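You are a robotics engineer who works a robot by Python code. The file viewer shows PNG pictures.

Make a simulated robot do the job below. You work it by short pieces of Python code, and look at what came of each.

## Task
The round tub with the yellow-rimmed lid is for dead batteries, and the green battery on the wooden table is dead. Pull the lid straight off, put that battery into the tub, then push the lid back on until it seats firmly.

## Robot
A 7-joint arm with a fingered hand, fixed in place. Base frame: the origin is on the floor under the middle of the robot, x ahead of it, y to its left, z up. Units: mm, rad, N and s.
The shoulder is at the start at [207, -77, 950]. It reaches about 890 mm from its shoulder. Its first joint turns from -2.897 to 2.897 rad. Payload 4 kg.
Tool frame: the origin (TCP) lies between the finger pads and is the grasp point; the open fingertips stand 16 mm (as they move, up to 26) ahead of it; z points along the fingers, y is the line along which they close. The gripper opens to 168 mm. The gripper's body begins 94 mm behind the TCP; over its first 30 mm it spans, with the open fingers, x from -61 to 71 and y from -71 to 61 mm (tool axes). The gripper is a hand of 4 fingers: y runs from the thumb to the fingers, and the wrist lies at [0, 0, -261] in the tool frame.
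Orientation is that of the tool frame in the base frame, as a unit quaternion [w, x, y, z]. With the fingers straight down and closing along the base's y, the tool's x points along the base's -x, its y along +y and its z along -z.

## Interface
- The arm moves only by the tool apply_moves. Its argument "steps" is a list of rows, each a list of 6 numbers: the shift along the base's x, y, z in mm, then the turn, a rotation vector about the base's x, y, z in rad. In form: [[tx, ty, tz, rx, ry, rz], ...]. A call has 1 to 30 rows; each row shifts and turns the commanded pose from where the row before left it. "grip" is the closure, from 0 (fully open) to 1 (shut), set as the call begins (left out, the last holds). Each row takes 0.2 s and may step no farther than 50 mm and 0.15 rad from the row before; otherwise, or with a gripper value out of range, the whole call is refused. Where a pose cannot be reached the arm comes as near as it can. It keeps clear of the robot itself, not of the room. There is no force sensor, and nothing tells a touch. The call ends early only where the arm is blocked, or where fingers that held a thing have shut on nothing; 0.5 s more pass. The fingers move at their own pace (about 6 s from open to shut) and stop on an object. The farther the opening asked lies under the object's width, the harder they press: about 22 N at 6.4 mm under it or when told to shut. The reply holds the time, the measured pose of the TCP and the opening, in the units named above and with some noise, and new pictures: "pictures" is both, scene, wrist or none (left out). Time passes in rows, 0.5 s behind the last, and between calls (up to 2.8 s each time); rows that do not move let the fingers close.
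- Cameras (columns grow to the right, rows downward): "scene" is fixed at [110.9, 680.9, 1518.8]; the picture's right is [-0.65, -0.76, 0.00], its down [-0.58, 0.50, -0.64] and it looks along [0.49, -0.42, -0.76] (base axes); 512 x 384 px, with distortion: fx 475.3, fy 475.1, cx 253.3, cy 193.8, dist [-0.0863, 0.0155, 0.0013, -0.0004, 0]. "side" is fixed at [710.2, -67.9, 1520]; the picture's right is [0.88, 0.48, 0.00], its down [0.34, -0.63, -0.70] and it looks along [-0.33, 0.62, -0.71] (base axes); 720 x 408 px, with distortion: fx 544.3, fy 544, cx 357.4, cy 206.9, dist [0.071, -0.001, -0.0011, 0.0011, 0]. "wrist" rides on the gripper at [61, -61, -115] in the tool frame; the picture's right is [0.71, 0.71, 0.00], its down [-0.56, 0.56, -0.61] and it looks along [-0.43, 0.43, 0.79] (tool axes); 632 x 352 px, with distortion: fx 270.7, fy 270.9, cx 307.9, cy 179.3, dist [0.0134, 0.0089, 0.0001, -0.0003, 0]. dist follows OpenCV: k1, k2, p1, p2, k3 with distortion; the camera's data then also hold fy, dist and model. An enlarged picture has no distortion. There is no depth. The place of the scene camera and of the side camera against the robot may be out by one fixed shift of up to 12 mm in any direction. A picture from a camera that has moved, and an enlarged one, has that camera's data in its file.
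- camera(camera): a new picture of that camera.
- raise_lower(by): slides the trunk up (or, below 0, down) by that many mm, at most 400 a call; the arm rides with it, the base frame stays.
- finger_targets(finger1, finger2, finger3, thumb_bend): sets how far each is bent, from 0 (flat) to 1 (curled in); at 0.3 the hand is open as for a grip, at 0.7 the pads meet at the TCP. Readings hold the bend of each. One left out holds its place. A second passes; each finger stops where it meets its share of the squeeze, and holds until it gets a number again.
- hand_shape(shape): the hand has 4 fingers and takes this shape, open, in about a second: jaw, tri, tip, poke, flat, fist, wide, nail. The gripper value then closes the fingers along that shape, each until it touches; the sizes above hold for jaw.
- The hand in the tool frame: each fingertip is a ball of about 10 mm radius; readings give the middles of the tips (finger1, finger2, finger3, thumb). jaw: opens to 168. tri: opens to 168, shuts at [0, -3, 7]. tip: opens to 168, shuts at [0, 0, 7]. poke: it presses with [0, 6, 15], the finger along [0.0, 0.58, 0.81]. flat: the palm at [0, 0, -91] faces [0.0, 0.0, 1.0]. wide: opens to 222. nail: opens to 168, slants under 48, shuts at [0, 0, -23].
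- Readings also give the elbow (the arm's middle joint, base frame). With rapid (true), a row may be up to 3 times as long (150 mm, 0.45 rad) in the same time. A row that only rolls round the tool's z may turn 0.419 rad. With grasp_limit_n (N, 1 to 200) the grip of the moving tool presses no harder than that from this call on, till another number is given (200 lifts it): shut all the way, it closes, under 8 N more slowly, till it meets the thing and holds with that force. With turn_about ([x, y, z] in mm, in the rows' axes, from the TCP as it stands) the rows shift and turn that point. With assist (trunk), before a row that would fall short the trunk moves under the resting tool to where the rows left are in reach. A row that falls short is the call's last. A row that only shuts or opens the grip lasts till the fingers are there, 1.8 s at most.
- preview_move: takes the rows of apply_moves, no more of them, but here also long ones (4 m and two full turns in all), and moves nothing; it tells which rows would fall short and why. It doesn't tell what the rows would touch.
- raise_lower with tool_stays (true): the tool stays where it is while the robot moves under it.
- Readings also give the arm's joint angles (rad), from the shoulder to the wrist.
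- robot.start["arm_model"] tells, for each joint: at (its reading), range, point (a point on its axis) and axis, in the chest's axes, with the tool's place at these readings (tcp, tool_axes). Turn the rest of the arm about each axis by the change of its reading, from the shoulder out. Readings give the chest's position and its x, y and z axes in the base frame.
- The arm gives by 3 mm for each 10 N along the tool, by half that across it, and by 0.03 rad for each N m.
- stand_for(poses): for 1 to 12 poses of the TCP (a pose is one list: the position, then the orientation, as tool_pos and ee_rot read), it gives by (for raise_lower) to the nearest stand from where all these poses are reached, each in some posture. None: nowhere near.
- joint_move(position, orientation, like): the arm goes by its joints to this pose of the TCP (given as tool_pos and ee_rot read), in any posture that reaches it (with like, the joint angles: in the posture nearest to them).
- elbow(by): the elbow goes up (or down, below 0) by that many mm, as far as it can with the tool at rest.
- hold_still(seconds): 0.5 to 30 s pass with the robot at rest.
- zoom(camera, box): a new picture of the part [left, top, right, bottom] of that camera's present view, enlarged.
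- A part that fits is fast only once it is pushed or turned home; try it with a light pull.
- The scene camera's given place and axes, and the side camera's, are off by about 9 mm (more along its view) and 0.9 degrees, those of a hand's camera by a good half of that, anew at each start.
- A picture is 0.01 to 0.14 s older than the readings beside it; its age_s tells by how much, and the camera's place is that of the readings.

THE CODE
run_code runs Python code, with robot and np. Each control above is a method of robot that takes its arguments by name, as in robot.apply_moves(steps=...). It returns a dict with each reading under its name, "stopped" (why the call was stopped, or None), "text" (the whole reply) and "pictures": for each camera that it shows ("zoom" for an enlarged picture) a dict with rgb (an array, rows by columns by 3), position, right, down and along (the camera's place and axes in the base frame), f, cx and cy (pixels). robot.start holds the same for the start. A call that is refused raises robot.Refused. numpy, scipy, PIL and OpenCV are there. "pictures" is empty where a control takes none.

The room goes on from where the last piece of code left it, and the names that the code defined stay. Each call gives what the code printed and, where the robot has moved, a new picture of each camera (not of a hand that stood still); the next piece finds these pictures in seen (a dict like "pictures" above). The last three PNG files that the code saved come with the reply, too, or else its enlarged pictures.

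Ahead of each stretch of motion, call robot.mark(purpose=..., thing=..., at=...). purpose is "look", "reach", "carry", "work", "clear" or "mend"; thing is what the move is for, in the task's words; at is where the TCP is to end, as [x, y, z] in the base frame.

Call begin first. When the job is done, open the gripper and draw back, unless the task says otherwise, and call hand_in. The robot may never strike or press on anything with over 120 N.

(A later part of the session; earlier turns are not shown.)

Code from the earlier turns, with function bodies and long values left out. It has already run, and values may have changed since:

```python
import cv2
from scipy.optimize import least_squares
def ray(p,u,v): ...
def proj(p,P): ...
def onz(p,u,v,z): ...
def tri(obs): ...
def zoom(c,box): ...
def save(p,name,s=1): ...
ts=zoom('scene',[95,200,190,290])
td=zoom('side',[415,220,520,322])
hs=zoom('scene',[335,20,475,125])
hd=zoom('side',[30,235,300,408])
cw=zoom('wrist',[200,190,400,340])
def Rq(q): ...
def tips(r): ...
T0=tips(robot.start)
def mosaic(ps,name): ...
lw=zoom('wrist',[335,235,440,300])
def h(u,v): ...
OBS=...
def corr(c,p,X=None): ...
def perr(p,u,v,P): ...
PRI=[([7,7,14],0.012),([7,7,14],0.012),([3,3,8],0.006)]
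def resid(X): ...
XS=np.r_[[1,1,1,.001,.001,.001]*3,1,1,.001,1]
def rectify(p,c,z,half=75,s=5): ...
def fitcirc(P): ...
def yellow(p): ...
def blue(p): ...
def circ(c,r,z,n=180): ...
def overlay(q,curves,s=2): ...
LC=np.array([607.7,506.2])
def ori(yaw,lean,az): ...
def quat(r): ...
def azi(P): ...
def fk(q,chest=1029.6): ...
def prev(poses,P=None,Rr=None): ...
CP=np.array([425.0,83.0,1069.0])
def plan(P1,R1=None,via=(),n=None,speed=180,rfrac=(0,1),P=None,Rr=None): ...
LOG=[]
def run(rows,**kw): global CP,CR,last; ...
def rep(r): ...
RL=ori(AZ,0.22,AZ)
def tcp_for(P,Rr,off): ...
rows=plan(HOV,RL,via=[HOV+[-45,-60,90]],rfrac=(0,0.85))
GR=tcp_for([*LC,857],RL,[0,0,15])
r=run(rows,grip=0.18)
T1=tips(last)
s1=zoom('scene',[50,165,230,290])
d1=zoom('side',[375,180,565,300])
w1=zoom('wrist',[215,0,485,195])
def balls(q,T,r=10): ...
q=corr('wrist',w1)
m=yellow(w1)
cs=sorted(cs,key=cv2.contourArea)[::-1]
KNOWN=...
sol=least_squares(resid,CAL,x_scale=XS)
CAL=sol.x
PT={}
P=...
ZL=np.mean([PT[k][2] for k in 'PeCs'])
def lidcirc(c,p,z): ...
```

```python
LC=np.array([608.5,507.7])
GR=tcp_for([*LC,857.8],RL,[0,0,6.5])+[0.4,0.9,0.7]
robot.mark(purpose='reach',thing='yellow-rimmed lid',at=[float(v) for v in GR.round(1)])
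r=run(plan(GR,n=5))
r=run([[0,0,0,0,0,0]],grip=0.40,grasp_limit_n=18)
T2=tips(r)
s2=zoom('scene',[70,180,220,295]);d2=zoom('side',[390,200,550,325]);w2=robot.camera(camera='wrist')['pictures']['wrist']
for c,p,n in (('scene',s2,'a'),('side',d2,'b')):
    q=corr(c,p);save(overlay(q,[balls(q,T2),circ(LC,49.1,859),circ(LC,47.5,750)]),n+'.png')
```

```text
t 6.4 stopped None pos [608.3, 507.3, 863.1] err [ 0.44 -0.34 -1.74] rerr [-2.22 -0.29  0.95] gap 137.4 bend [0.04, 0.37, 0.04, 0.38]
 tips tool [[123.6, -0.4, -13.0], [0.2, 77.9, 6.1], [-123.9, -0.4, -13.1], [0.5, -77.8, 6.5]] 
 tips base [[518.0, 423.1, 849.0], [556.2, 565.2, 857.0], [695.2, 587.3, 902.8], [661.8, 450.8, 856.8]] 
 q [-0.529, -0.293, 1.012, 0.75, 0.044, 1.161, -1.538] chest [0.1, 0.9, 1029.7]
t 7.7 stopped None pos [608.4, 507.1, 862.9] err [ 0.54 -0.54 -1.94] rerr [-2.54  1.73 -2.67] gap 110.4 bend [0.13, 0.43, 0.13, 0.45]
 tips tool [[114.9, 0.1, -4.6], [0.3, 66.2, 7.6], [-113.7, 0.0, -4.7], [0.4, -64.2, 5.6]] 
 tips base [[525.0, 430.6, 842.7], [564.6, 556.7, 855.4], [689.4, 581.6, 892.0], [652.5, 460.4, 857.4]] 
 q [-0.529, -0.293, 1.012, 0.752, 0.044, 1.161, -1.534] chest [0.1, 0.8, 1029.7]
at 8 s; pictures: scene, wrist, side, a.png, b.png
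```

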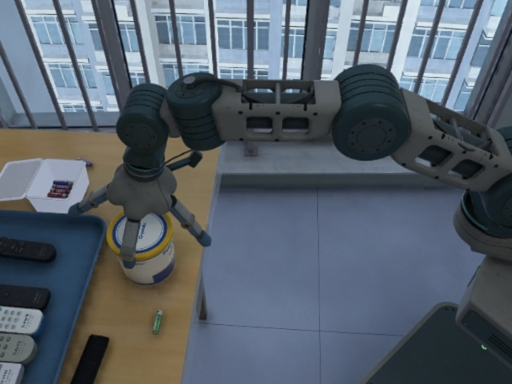

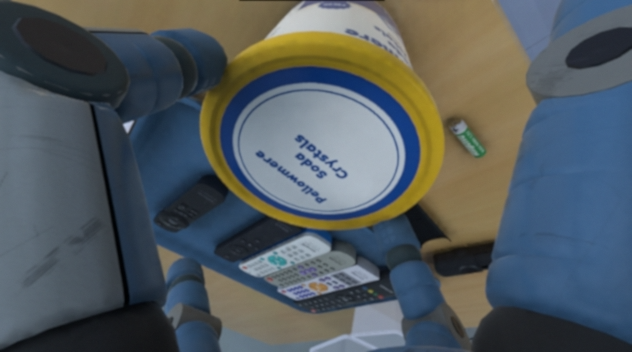

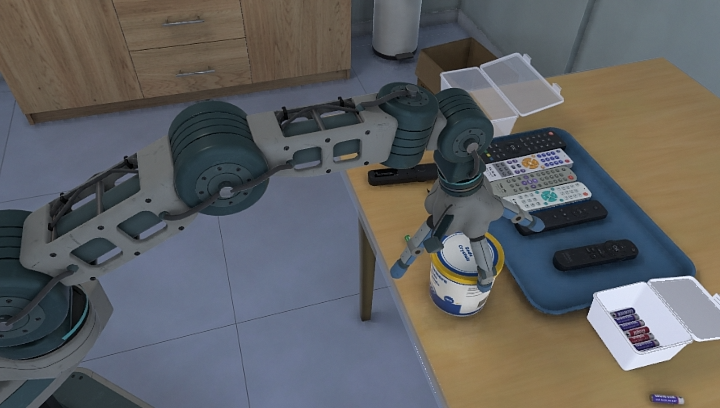

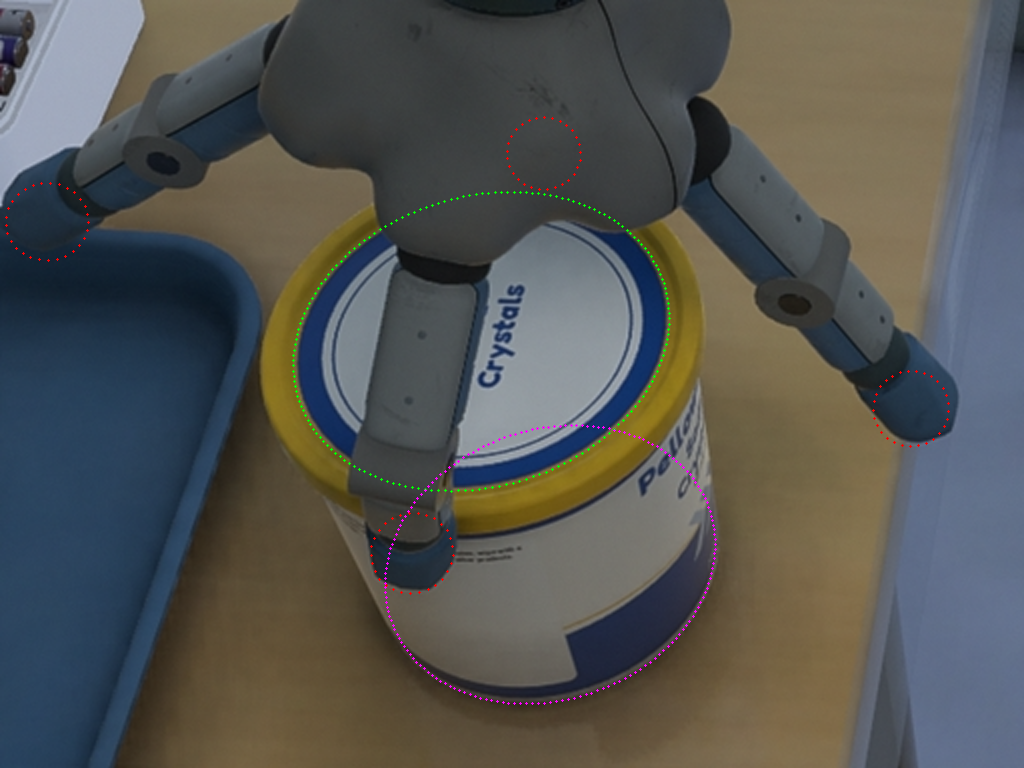

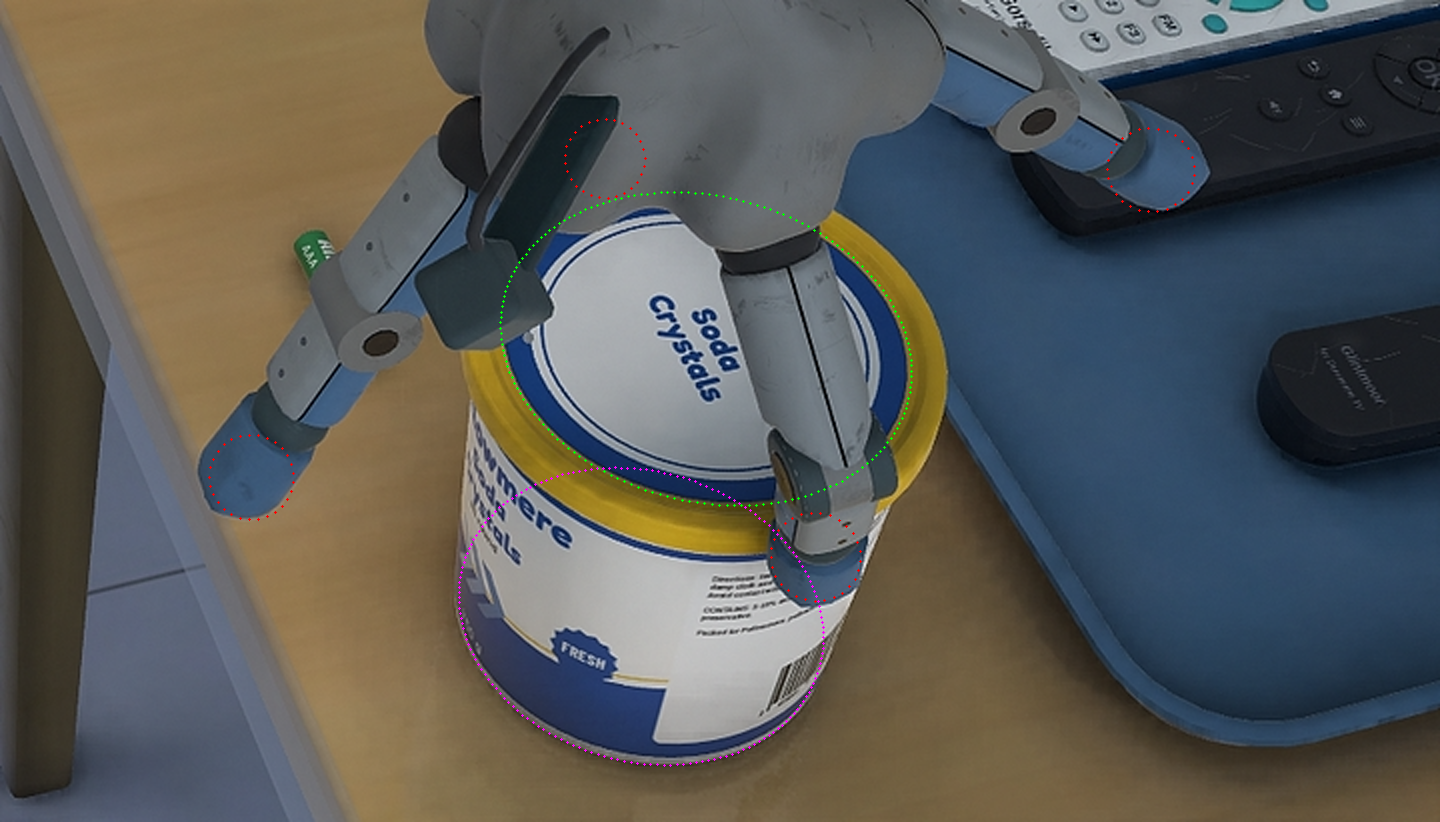

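```python
SEAT=dict(CP=CP.copy(),r=last,w=w2)
robot.mark(purpose='work',thing='yellow-rimmed lid',at=[float(v) for v in (CP+[0,0,18]).round(1)])
r=run([[0,0,d,0,0,0] for d in (1.5,2,2,2.5,3,3.5,3.5)])
T3=tips(r)
s3=zoom('scene',[70,180,220,295]);d3=zoom('side',[390,200,550,325])
for c,p,n in (('scene',s3,'a'),('side',d3,'b')):
    q=corr(c,p);save(overlay(q,[circ(LC,49.1,859+18),circ(LC,47.5,750)]),n+'.png')
```

```text
t 10.2 stopped None pos [607.7, 506.1, 883.3] err [-0.16 -1.54  0.46] rerr [-2.01 -0.21 -0.9 ] gap 110.5 bend [0.27, 0.43, 0.27, 0.45]
 tips tool [[98.0, -1.1, 4.6], [0.3, 66.2, 7.6], [-97.7, 0.0, 3.9], [0.4, -64.2, 5.6]] 
 tips base [[538.9, 441.1, 857.5], [563.8, 555.7, 875.7], [678.4, 571.4, 900.7], [651.8, 459.5, 877.9]] 
 q [-0.539, -0.278, 0.99, 0.723, 0.047, 1.211, -1.546] chest [0.5, 1.1, 1029.7]
at 10 s; pictures: scene, wrist, side, a.png, b.png
```

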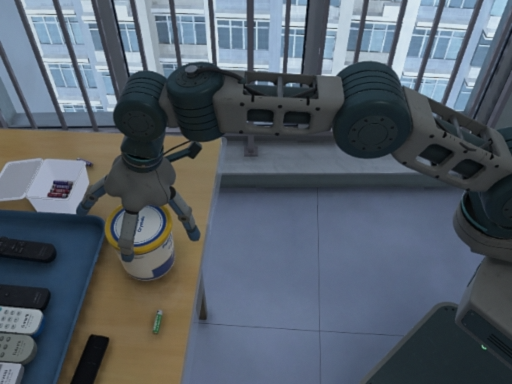

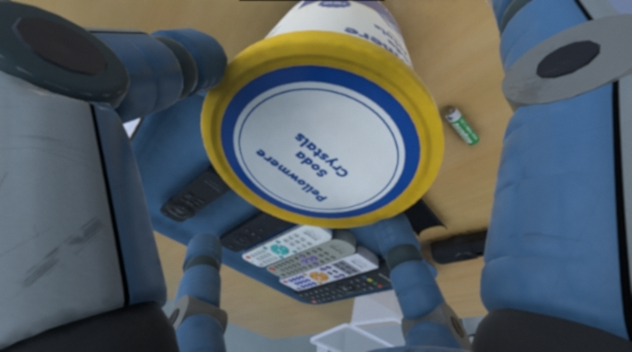

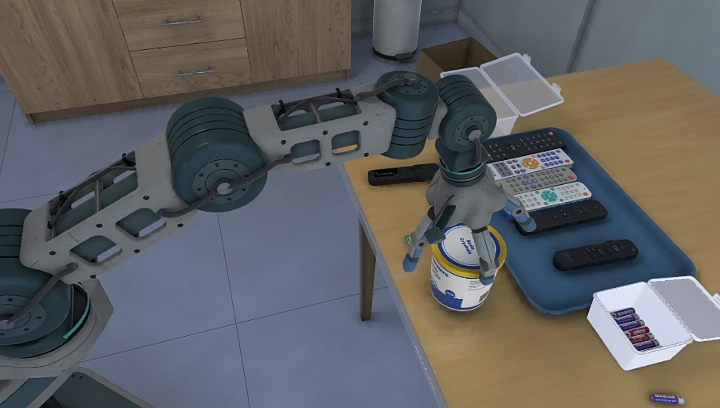

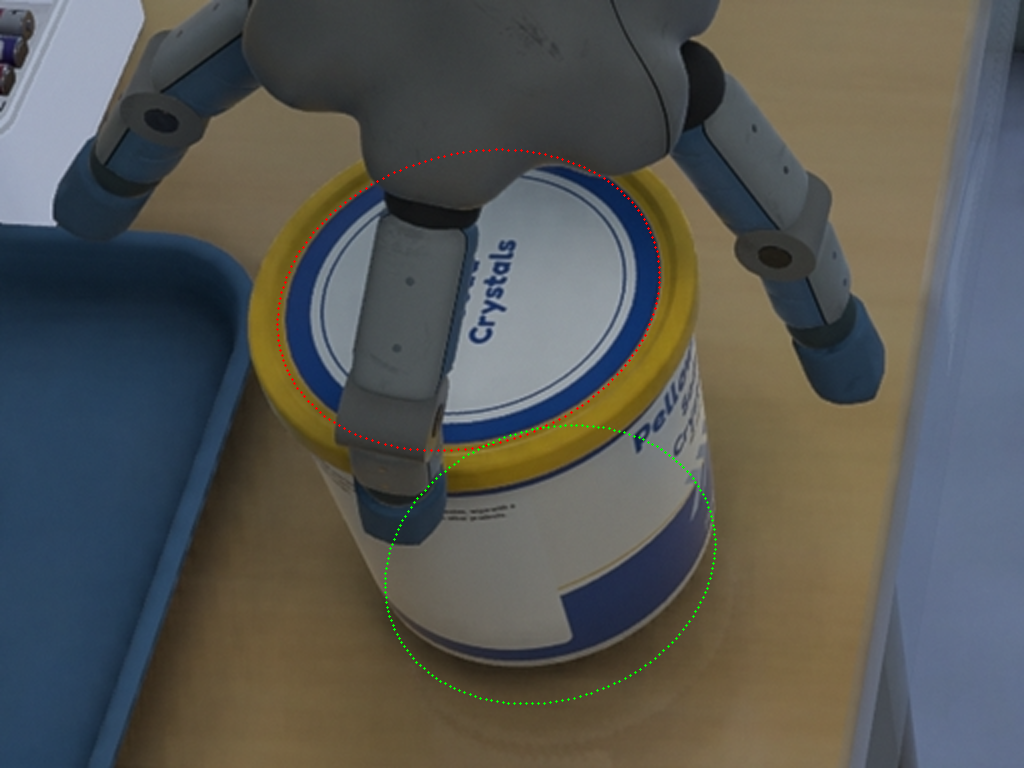

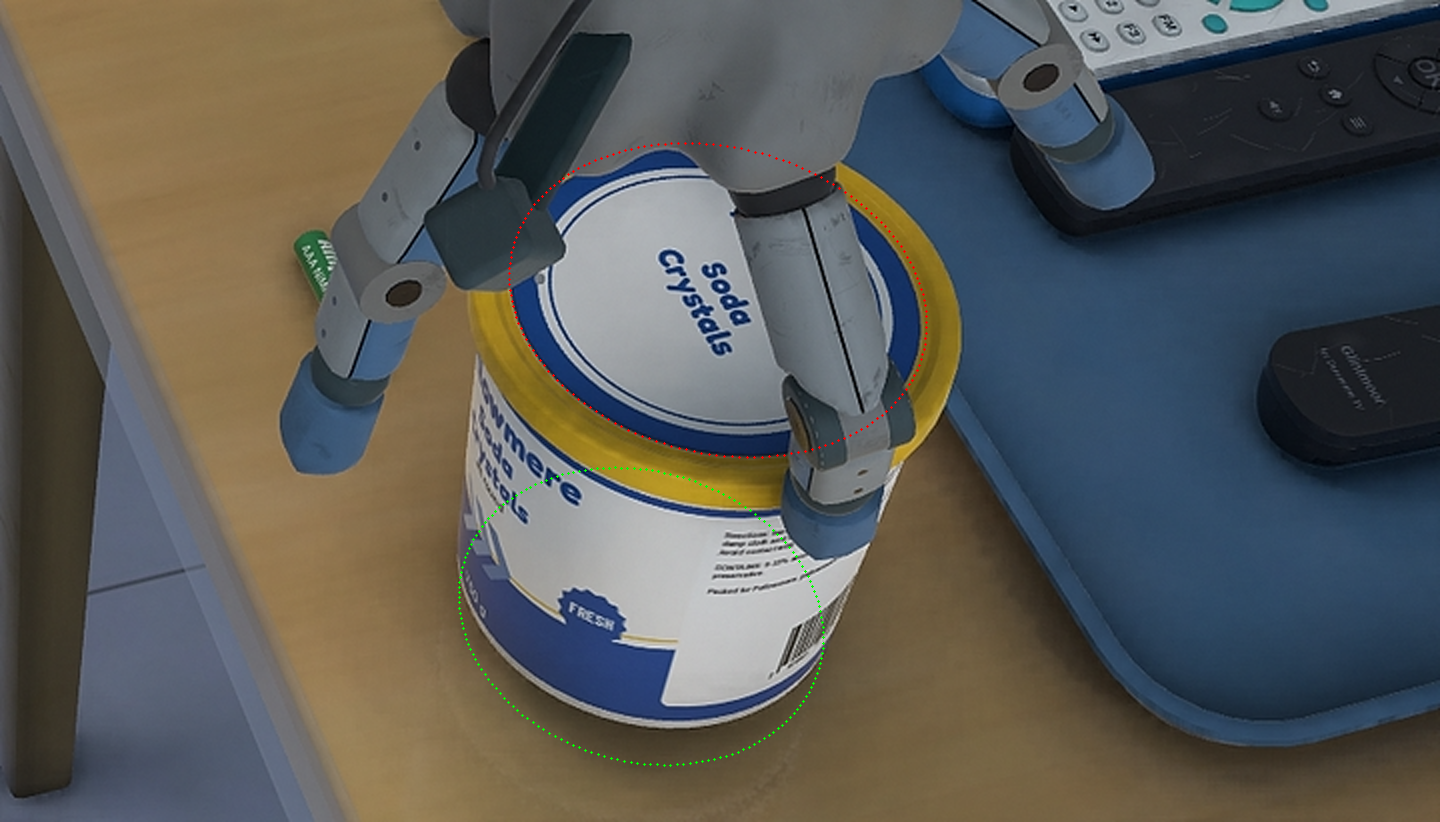

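```python
for r in [robot.start]+LOG:
    p,Rr,_=fk(r['joint angles'],r['chest position'][2]);print(r['time_s'],np.array(r['tool_pos'])-p,1000*(Rq(r['ee_rot'])*Rr.inv()).as_rotvec())
a=zoom('wrist',[150,10,290,120]);b=zoom('wrist',[330,180,470,260]);c=zoom('side',[455,250,525,300]);d=zoom('scene',[105,225,165,275])
mosaic([a,b],'a.png');mosaic([c,d],'b.png')
r=robot.camera(camera='wrist');print(r['text'])
for nm,p in (('before',SEAT['w']),('now',r['pictures']['wrist'])):
    q=corr('wrist',p);cs,hi=cv2.findContours(yellow(p),cv2.RETR_CCOMP,cv2.CHAIN_APPROX_NONE);cs=sorted(cs,key=cv2.contourArea)[::-1]
    for z in (859,879): print(nm,z,fitcirc(np.array([onz(q,u,v,z) for u,v in cs[1][:,0]])))
print(tri([(corr('scene',s3),*h(481,335)),(corr('side',d3),*h(671,259))]),tri([(corr('scene',s2),*h(489,379)),(corr('side',d2),*h(661,304))]))
```

```text
0.0 [-0.57  0.15 -0.66] [-0.92  0.11 -0.21]
5.0 [ 0.32 -0.28 -0.32] [-0.34 -0.34  1.27]
6.4 [ 0.37 -0.29 -1.64] [-0.66 -0.21  0.21]
7.7 [ 0.85 -0.09 -1.16] [-0.15 -0.15  0.5 ]
10.2 [-0.02  0.64 -0.8 ] [ 0.32 -0.88 -1.11]
taken
before 859 (array([608.79, 509.31]), np.float64(49.06843149626794), np.float64(0.2757104890532442))
before 879 (array([605.25, 490.15]), np.float64(38.754232359763364), np.float64(0.21775606089235805))
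now 859 (array([612.4 , 524.39]), np.float64(58.459967128105106), np.float64(0.28657449901522686))
now 879 (array([609.  , 505.53]), np.float64(48.31289295132713), np.float64(0.23683289221091672))
(array([595.14, 512.66, 877.17]), [0.11, 0.11]) (array([594.99, 514.04, 859.26]), [0.01, 0.01])
at 10 s; pictures: a.png, b.png
```

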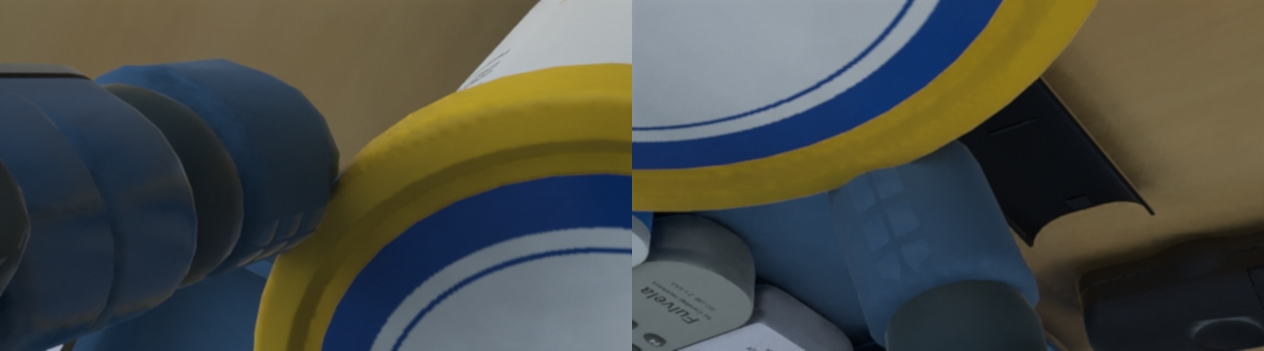

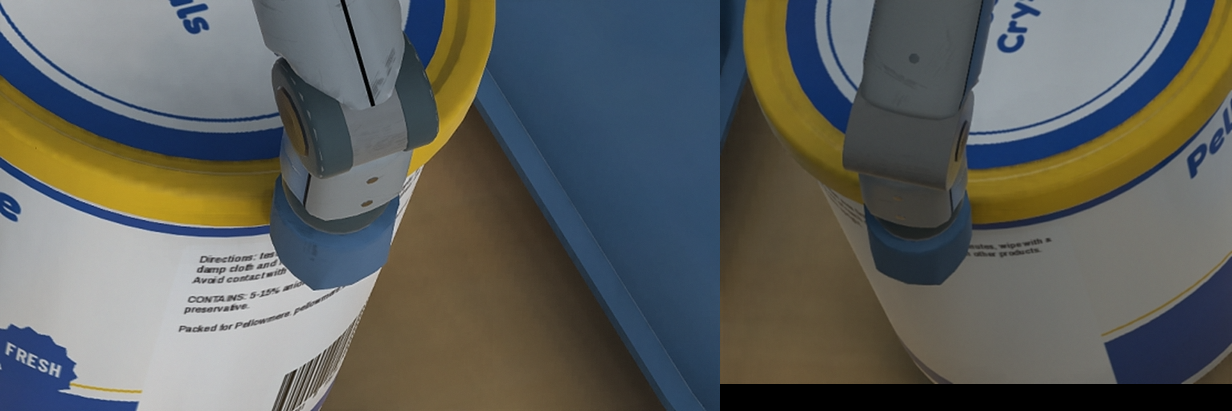

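```python
now=robot.camera(camera='wrist')['pictures']['wrist']
print(SEAT['w']['position'],now['position'],seen['wrist']['position'])
for i in range(4): print(robot.camera(camera='wrist')['pictures']['wrist']['position'])
def label_pose(q,c0,rad=49.1):
    cs,hi=cv2.findContours(yellow(q),cv2.RETR_CCOMP,cv2.CHAIN_APPROX_NONE);cs=sorted(cs,key=cv2.contourArea)[::-1]
    D=np.array([ray(q,u,v)[1] for u,v in cs[1][:,0]]);o=q['position']
    def f(x):
        n=np.array([x[3],x[4],1.]);t=((x[:3]-o)@n)/(D@n);return np.linalg.norm(o+D*t[:,None]-x[:3],axis=1)-rad
    s=least_squares(f,np.r_[c0,0,0],loss='soft_l1',f_scale=0.3);return s.x*[1,1,1,1000,1000],np.std(s.fun)
qa=corr('wrist',SEAT['w']);qb=dict(qa);qb['rgb']=now['rgb']
print(label_pose(qa,[*LC,859]),label_pose(qb,[*LC,859]))
# tub wall profile from the start pictures
cv_=[circ(LC,55.3,851),circ(LC,57.3,852),circ(LC,54.05,834.3),circ(LC,47.6,750.3)]
save(overlay(corr('wrist',lw),cv_,3)[:,900:1500*3//2],'a.png')
save(np.asarray(lw['rgb'])[60:330,160:400],'b.png',4)
save(np.asarray(td['rgb'])[130:300,190:330],'c.png',6)
```

```text
[587.2 408.2 962.9] [588.1 405.8 983. ] [588.1 405.8 983. ]
[588.1 405.8 983. ]
[588.1 405.8 983. ]
[588.1 405.8 983. ]
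[588.1 405.8 983. ]
(array([608.92, 509.63, 858.39,   0.72, -11.01]), np.float64(0.2016649408351735)) (array([608.94, 509.57, 857.4 ,   6.07,  -5.02]), np.float64(0.20782977998259564))
at 10 s; pictures: a.png, b.png, c.png
```

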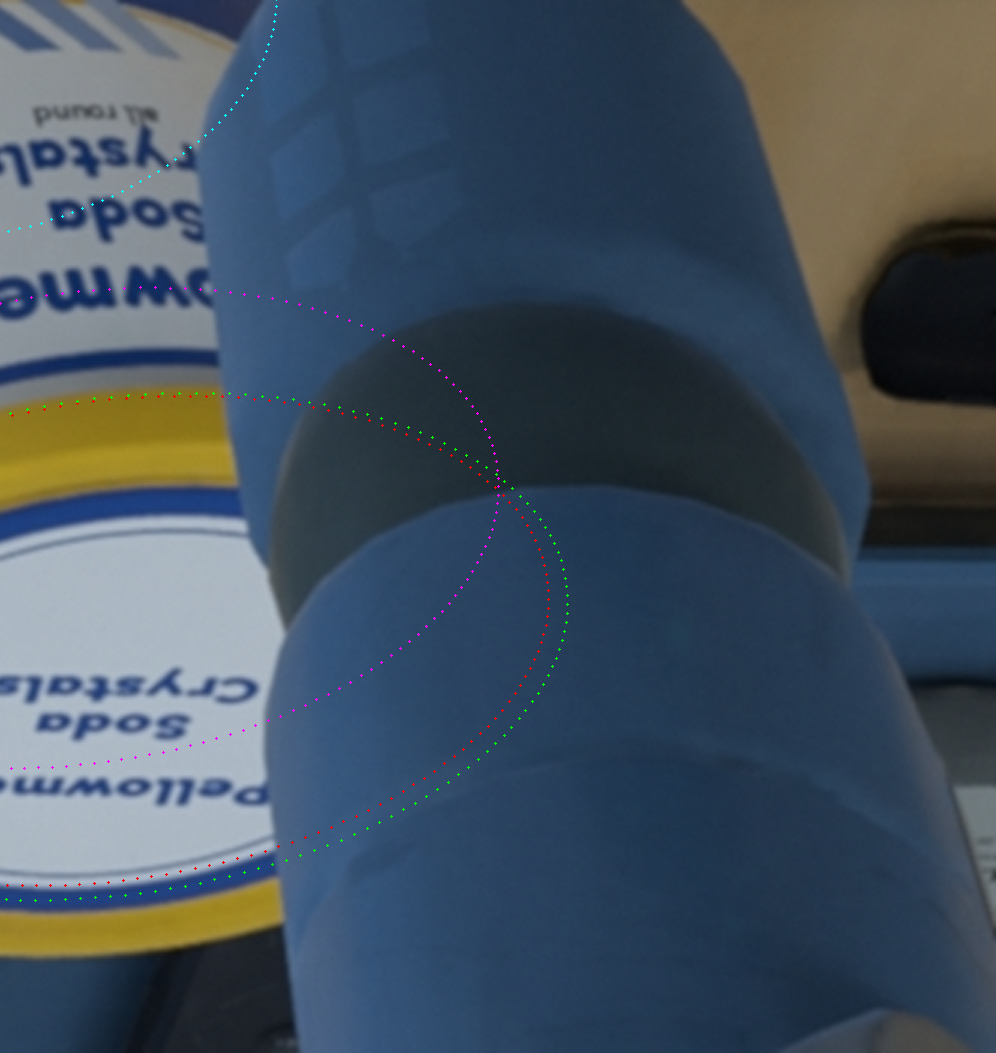

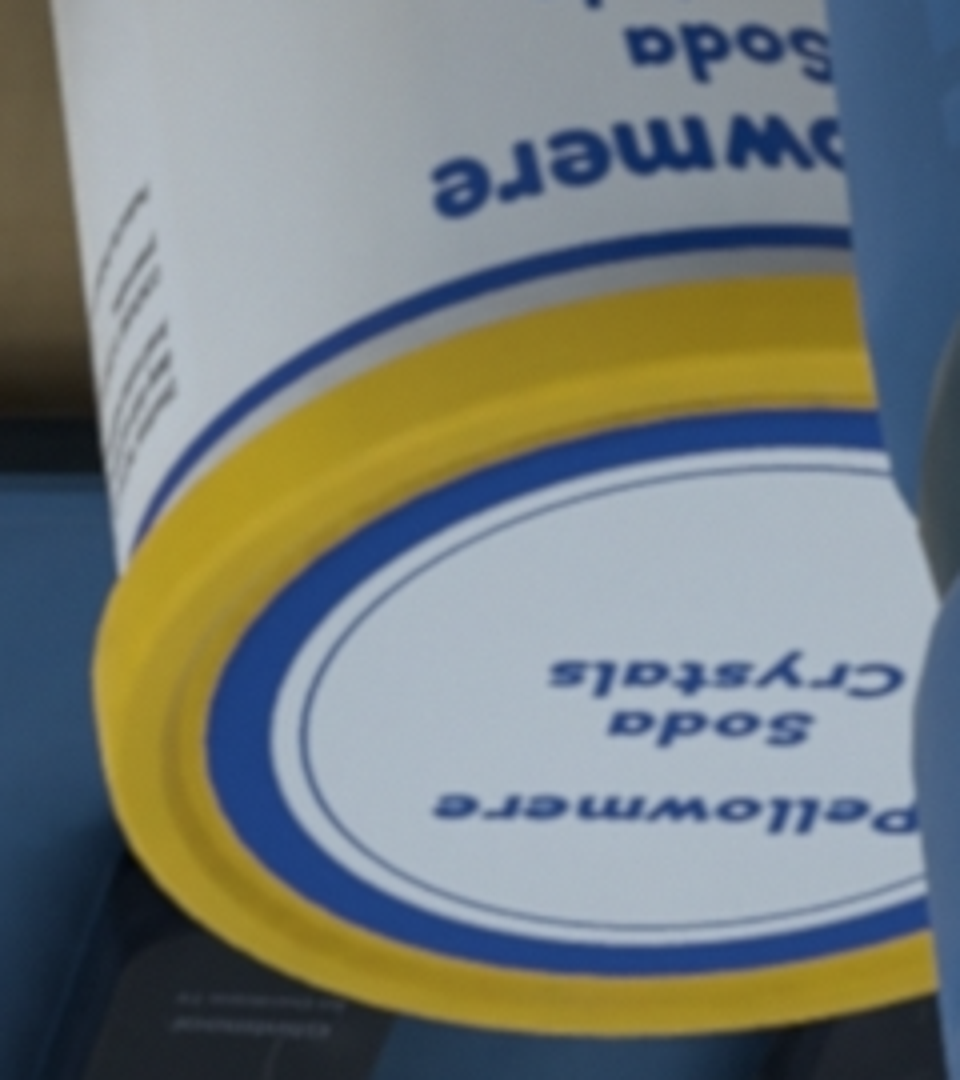

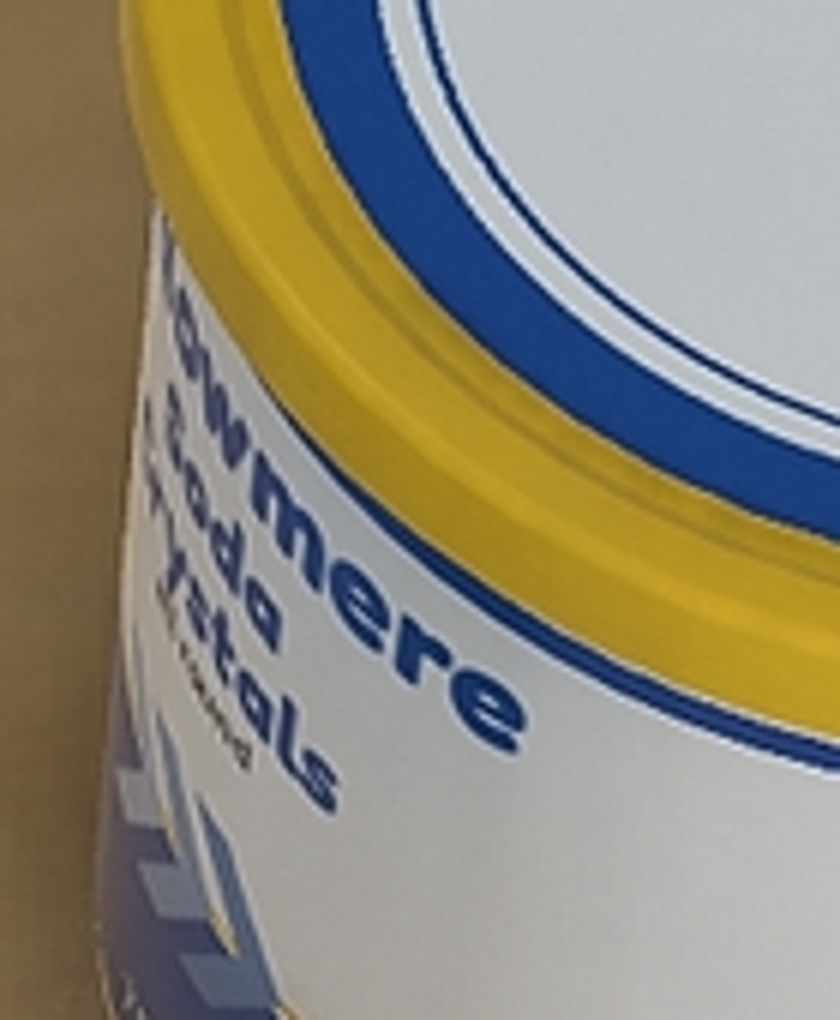

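```python
robot.mark(purpose='mend',thing='yellow-rimmed lid',at=[float(v) for v in (CP+[0,0,-15.5]).round(1)])
r=run([[0,0,-d,0,0,0] for d in (4,6,4,2.5,1.5)])
r=run([[0,0,0,0,0,0],[0,0,0,0,0,0],[0,0,0,0,0,0],[0,0,2.5,0,0,0]],grip=0.28)
r=run([[0,0,0,0,0,0]],grip=0.40,grasp_limit_n=7)
```

```text
t 11.7 stopped None pos [607.9, 507.2, 864.9] err [ 0.04 -0.44  0.06] rerr [-2.74  1.65 -0.82] gap 110.5 bend [0.27, 0.43, 0.27, 0.45]
 tips tool [[98.0, -1.1, 4.6], [0.3, 66.2, 7.6], [-97.7, 0.0, 3.9], [0.4, -64.2, 5.6]] 
 tips base [[539.1, 442.1, 839.3], [564.0, 556.8, 857.4], [678.6, 572.5, 882.1], [652.0, 460.6, 859.4]] 
 q [-0.531, -0.291, 1.007, 0.754, 0.044, 1.162, -1.538] chest [-0.0, 0.6, 1030.0]
t 13.7 stopped None pos [607.4, 507.3, 867.5] err [-0.46 -0.34  0.16] rerr [-2.01 -0.21 -0.9 ] gap 120.0 bend [0.05, 0.41, 0.05, 0.42]
 tips tool [[123.4, -0.3, -12.1], [0.5, 70.4, 7.3], [-123.8, 0.0, -12.1], [0.3, -70.7, 6.1]] 
 tips base [[517.2, 423.6, 852.5], [560.5, 559.8, 860.2], [694.2, 587.5, 906.2], [656.1, 456.0, 861.6]] 
 q [-0.531, -0.29, 1.005, 0.752, 0.044, 1.166, -1.538] chest [-0.5, 0.2, 1030.0]
t 14.8 stopped None pos [607.6, 507.2, 867.3] err [-0.26 -0.44 -0.04] rerr [-2.01 -0.21 -0.9 ] gap 111.2 bend [0.12, 0.43, 0.13, 0.45]
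 tips tool [[114.4, 0.3, -4.4], [0.2, 67.3, 7.9], [-115.8, 0.0, -4.7], [0.0, -63.2, 5.6]] 
 tips base [[524.6, 431.0, 846.8], [563.1, 557.7, 859.4], [689.9, 583.2, 897.0], [651.4, 461.6, 861.9]] 
 q [-0.531, -0.29, 1.007, 0.752, 0.044, 1.166, -1.538] chest [-0.5, 0.2, 1030.0]
at 15 s; pictures: scene, wrist, side
```

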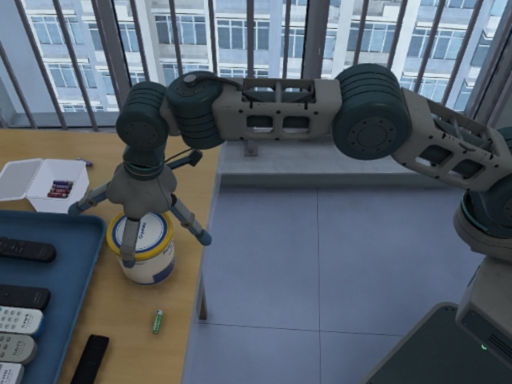

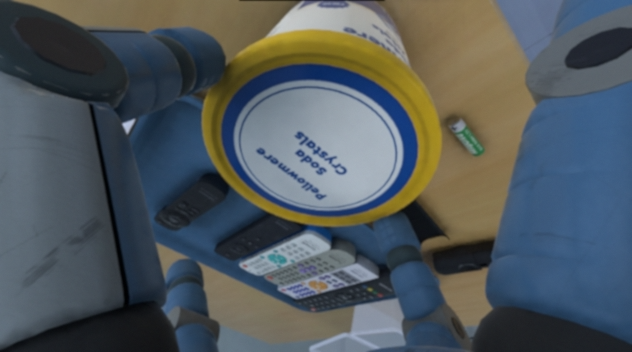

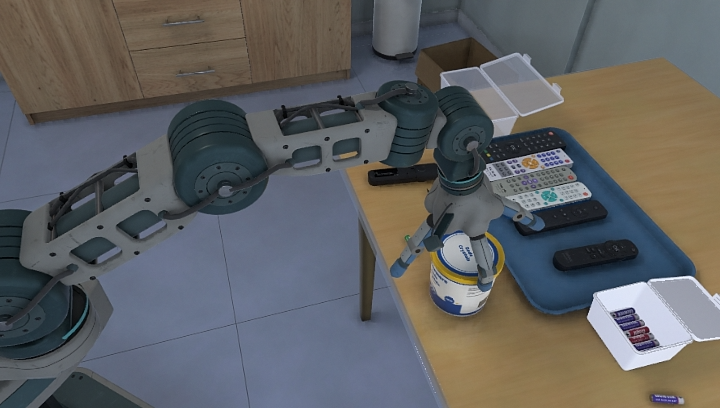

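```python
s4=zoom('scene',[70,180,220,295]);d4=zoom('side',[390,200,550,325]);w4=robot.camera(camera='wrist')['pictures']['wrist']
robot.mark(purpose='work',thing='yellow-rimmed lid',at=[float(v) for v in (CP+[0,0,10]).round(1)])
r=run([[0,0,d,0,0,0] for d in (2,2.5,3,2.5)])
s5=zoom('scene',[70,180,220,295]);d5=zoom('side',[390,200,550,325]);w5=robot.camera(camera='wrist')['pictures']['wrist']
def shift(pa,pb,box):
    a=cv2.cvtColor(np.asarray(pa['rgb']),cv2.COLOR_RGB2GRAY);b=cv2.cvtColor(np.asarray(pb['rgb']),cv2.COLOR_RGB2GRAY)
    a=cv2.resize(a,None,fx=4,fy=4,interpolation=cv2.INTER_CUBIC);b=cv2.resize(b,None,fx=4,fy=4,interpolation=cv2.INTER_CUBIC)
    l,t,r_,bo=[int(v*4) for v in box];m=cv2.matchTemplate(b,a[t:bo,l:r_],cv2.TM_CCOEFF_NORMED);_,mx,_,loc=cv2.minMaxLoc(m)
    return (loc[0]-l)/4,(loc[1]-t)/4,round(mx,2)
for p in (d3,d4,d5): print('tub',shift(d2,p,[275,308,310,342]),'lid',shift(d2,p,[322,145,362,203]),'cam',shift(d2,p,[205,120,278,176]))
qa=corr('wrist',w4);qb=dict(qa);qb['rgb']=w5['rgb'];print(label_pose(qa,[*LC,859]),label_pose(qb,[*LC,859]))
mosaic([d4,d5],'a.png')
```

```text
t 16.1 stopped stopped in row 4: the held thing left the tool; the commanded pose is now the measured one pos [608.4, 505.7, 877.1] err [ 0.54 -1.94 -0.24] rerr [-2.01 -0.21 -0.9 ] gap 100.3 bend [0.08, 0.46, 0.09, 0.47]
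 tips tool [[120.5, 0.2, -8.7], [0.5, 58.2, 6.7], [-118.7, 0.1, -9.3], [-0.3, -58.9, 7.5]] 
 tips base [[520.4, 424.8, 859.4], [569.7, 549.1, 870.4], [692.0, 583.0, 911.9], [649.8, 463.7, 869.9]] 
 q [-0.538, -0.281, 0.997, 0.735, 0.045, 1.192, -1.543] chest [-0.5, 0.2, 1030.0]
tub (4.0, -19.75, 0.97) lid (5.0, -23.0, 0.98) cam (7.0, -27.5, 0.76)
tub (1.5, 0.5, 0.99) lid (0.75, 0.25, 0.98) cam (0.25, -4.0, 0.89)
tub (2.0, 0.75, 0.99) lid (0.75, 0.25, 0.98) cam (2.0, -21.25, 0.7)
Traceback (most recent call last):
  File "code19", line 12, in <module>
    qa=corr('wrist',w4);qb=dict(qa);qb['rgb']=w5['rgb'];print(label_pose(qa,[*LC,859]),label_pose(qb,[*LC,859]))
                                                                                       ~~~~~~~~~~^^^^^^^^^^^^^^
  File "code17", line 7, in label_pose
    D=np.array([ray(q,u,v)[1] for u,v in cs[1][:,0]]);o=q['position']
                                         ~~^^^
IndexError: list index out of range
at 16 s; pictures: scene, wrist, side, 113_zoom.png, 116_zoom.png, 117_zoom.png
```

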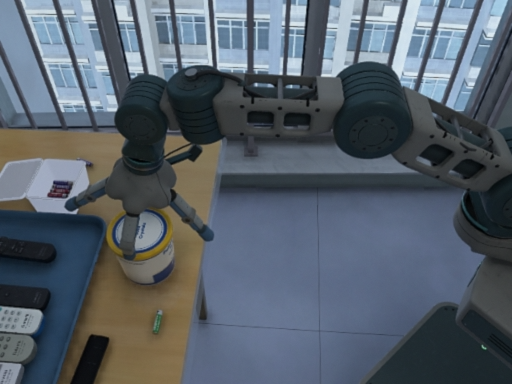

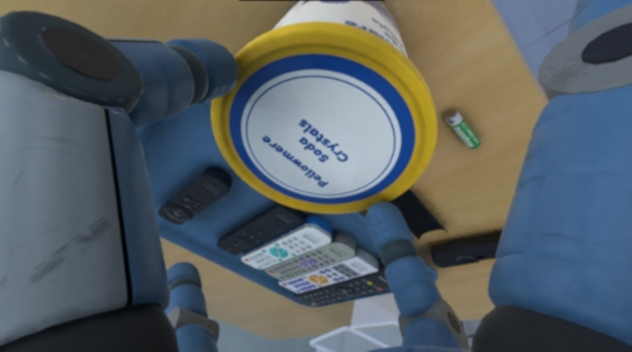

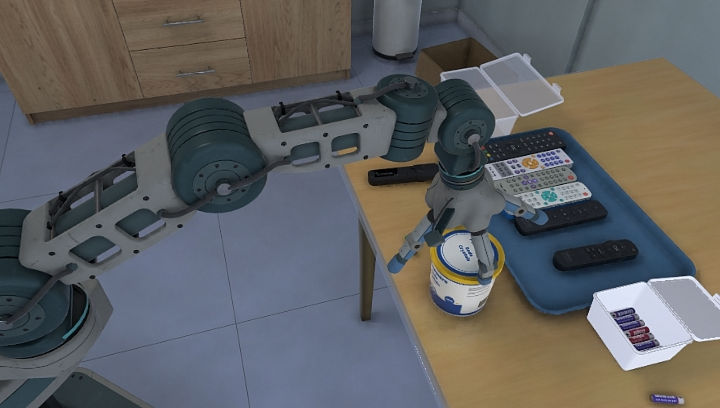

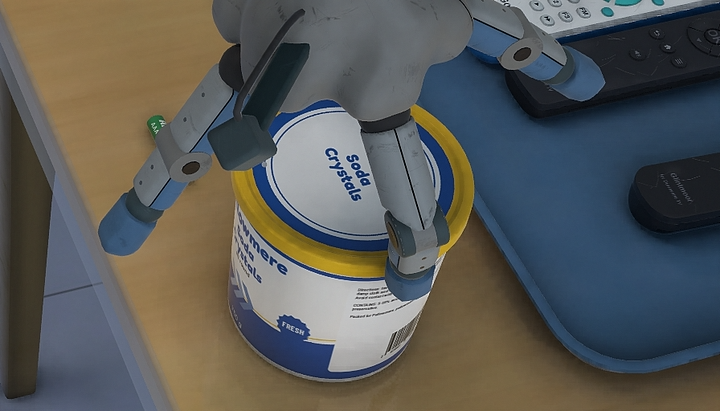

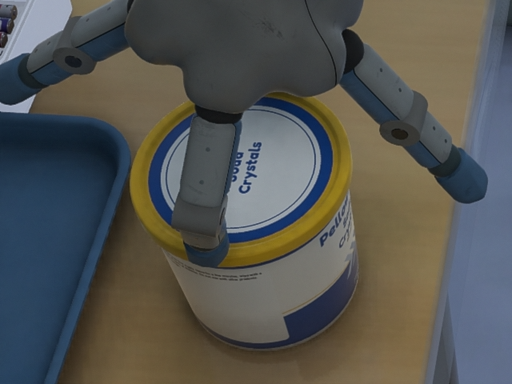

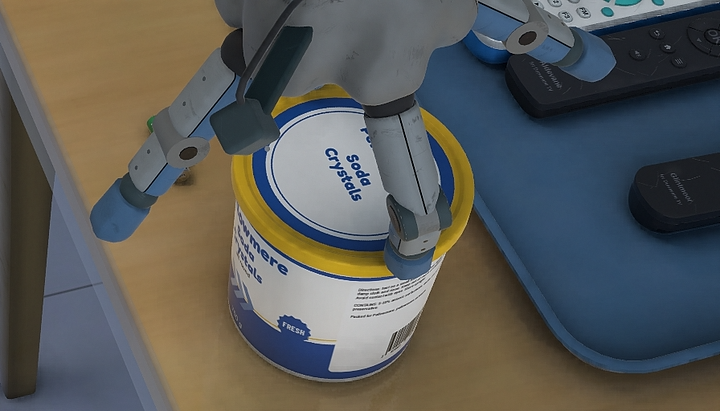

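```python
CP=np.array(last['tool_pos']);CR=Rq(last['ee_rot'])
def rise(c,pa,pb,P,hw):
    q=corr(c,pa);u=proj(q,P)[0];dx,dy,m=shift(pa,pb,[u[0]-hw,u[1]-hw,u[0]+hw,u[1]+hw]);return (corr(c,pb),u[0]+dx,u[1]+dy),m
def zr(o,P):
    oo,d=ray(*o);t=((P[:2]-oo[:2])@d[:2])/(d[:2]@d[:2]);return round((oo+t*d)[2]-P[2],2)
q=corr('side',d2);Pcam=onz(q,*h(478,295),975);Pth=onz(q,*h(815,370),920)
for nm,P,hw in (('fresh',PT['fresh'],15),('lidC',PT['C'],10),('lid s',PT['s'],10),('cam',Pcam,14),('thumb',Pth,18),('cable',onz(q,*h(500,205),985),18)):
    print(nm,[(zr(rise('side',d2,p,P,hw)[0],P),rise('side',d2,p,P,hw)[1]) for p in (d3,d4,d5)])
q=corr('scene',s2)
for nm,P,hw in (('lidC',PT['C'],7),('knuckle',onz(q,*h(443,270),955),20),('tubcorner',onz(q,*h(570,640),775),15)):
    print(nm,[(zr(rise('scene',s2,p,P,hw)[0],P),rise('scene',s2,p,P,hw)[1]) for p in (s3,s4,s5)])
T5=tips(last)
a=zoom('wrist',[150,10,290,120]);b=zoom('wrist',[330,180,470,260]);c=zoom('side',[455,245,525,295]);d=zoom('scene',[175,205,235,255])
mosaic([overlay(corr('wrist',a),[balls(corr('wrist',a),T5)],1),overlay(corr('wrist',b),[balls(corr('wrist',b),T5)],1)],'a.png')
mosaic([overlay(corr('side',c),[balls(corr('side',c),T5)],1),overlay(corr('scene',d),[balls(corr('scene',d),T5)],1)],'b.png')
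```

```text
fresh [(np.float64(16.4), 0.95), (np.float64(-0.01), 0.98), (np.float64(-0.11), 0.99)]
lidC [(np.float64(16.91), 0.99), (np.float64(-0.01), 0.99), (np.float64(-0.01), 0.98)]
lid s [(np.float64(17.02), 0.99), (np.float64(0.09), 0.99), (np.float64(0.09), 0.99)]
cam [(np.float64(18.49), 0.88), (np.float64(2.64), 0.87), (np.float64(12.46), 0.86)]
thumb [(np.float64(19.1), 0.99), (np.float64(-3.76), 0.99), (np.float64(12.91), 0.98)]
cable [(np.float64(18.19), 0.87), (np.float64(2.54), 0.98), (np.float64(12.1), 0.95)]
lidC [(np.float64(18.73), 0.99), (np.float64(0.38), 0.99), (np.float64(0.52), 0.99)]
knuckle [(np.float64(19.67), 0.99), (np.float64(2.88), 1.0), (np.float64(13.21), 0.99)]
tubcorner [(np.float64(19.44), 0.99), (np.float64(0.53), 1.0), (np.float64(0.61), 1.0)]
at 16 s; pictures: a.png, b.png
```

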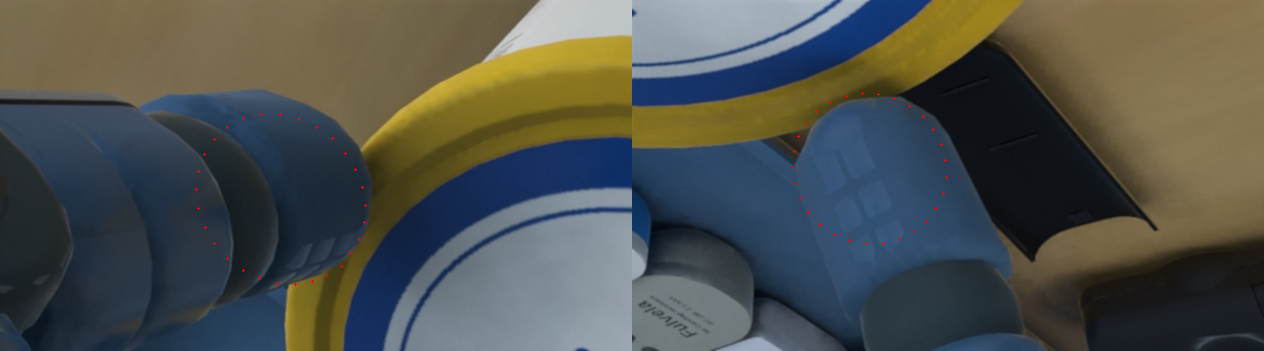

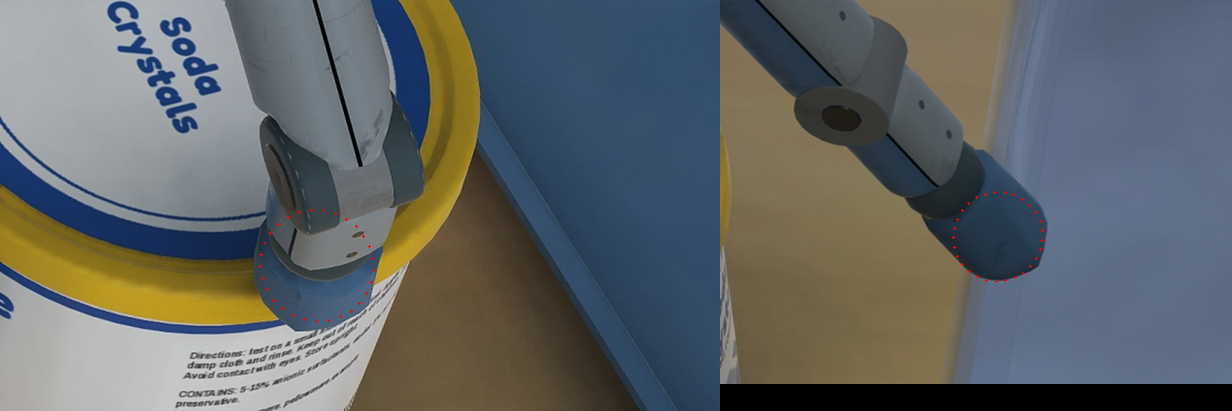

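```python
def totool(P,r): return Rq(r['ee_rot']).inv().apply(np.array(P)-np.array(r['tool_pos']))
def onplane(c,p,u,v,r,axis,val):
    o,d=ray(corr(c,p),u,v);o=totool(o,r);d=Rq(r['ee_rot']).inv().apply(d);return o+d*(val-o[axis])/d[axis]
st=robot.start
print('open f1 knuckle',onplane('scene',hs,*h(805,457),st,1,12),'base',onplane('scene',hs,*h(780,185),st,1,0),'dip',onplane('scene',hs,*h(824,597),st,1,0))
print('open f2 knuckle',onplane('scene',hs,*h(352,438),st,0,12),'dip',onplane('scene',hs,*h(248,572),st,0,0))
print('open f3 knuckle',onplane('side',hd,*h(906,590),st,1,-12),'base',onplane('side',hd,*h(755,325),st,1,0),'dip',onplane('side',hd,*h(1028,675),st,1,0))
print('open f3 knuckle',onplane('scene',hs,*h(234,158),st,1,12))
print('open thumb knuckle',onplane('side',hd,*h(330,737),st,0,-13))
r2=SEAT['r']
print('110 thumb knuckle',onplane('side',d2,*h(782,482),r2,0,13),onplane('wrist',w2,42,48,r2,0,13),totool(tri([(corr('side',d2),*h(782,482)),(corr('wrist',w2),42,48)])[0],r2))
print('110 f2 knuckle',onplane('scene',s2,*h(402,466),r2,0,0))
r3=LOG[3]
print('f1 .27 knuckle',onplane('side',d3,*h(403,293),r3,1,-12),onplane('scene',s3,*h(775,256),r3,1,12))
print('f3 .27 knuckle',onplane('side',d3,*h(1040,77),r3,1,-12),onplane('scene',s3,*h(161,121),r3,1,12))
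k1=zoom('side',[420,190,545,295]);k2=zoom('scene',[90,180,180,270]);k3=zoom('wrist',[290,190,540,352])
save(k1,'a.png',2);save(k2,'b.png',2);save(k3,'c.png',2)
```

```text
open f1 knuckle [ 77.14  12.   -49.99] base [ 47.44   0.   -94.04] dip [ 86.96   0.   -13.8 ]
open f2 knuckle [ 12.    77.77 -50.72] dip [  0.    86.05 -13.84]
open f3 knuckle [-77.2 -12.  -53.8] base [-45.55   0.   -93.91] dip [-85.83   0.   -11.92]
open f3 knuckle [-74.15  12.   -50.68]
open thumb knuckle [-13.   -76.53 -54.35]
110 thumb knuckle [ 13.   -79.46 -52.91] [ 13.   -76.63 -57.22] [ 11.73 -78.72 -53.42]
110 f2 knuckle [  0.    76.29 -48.91]
f1 .27 knuckle [ 76.44 -12.   -50.47] [ 76.51  12.   -54.07]
f3 .27 knuckle [-75.03 -12.   -49.48] [-73.89  12.   -54.34]
at 16 s; pictures: a.png, b.png, c.png
```

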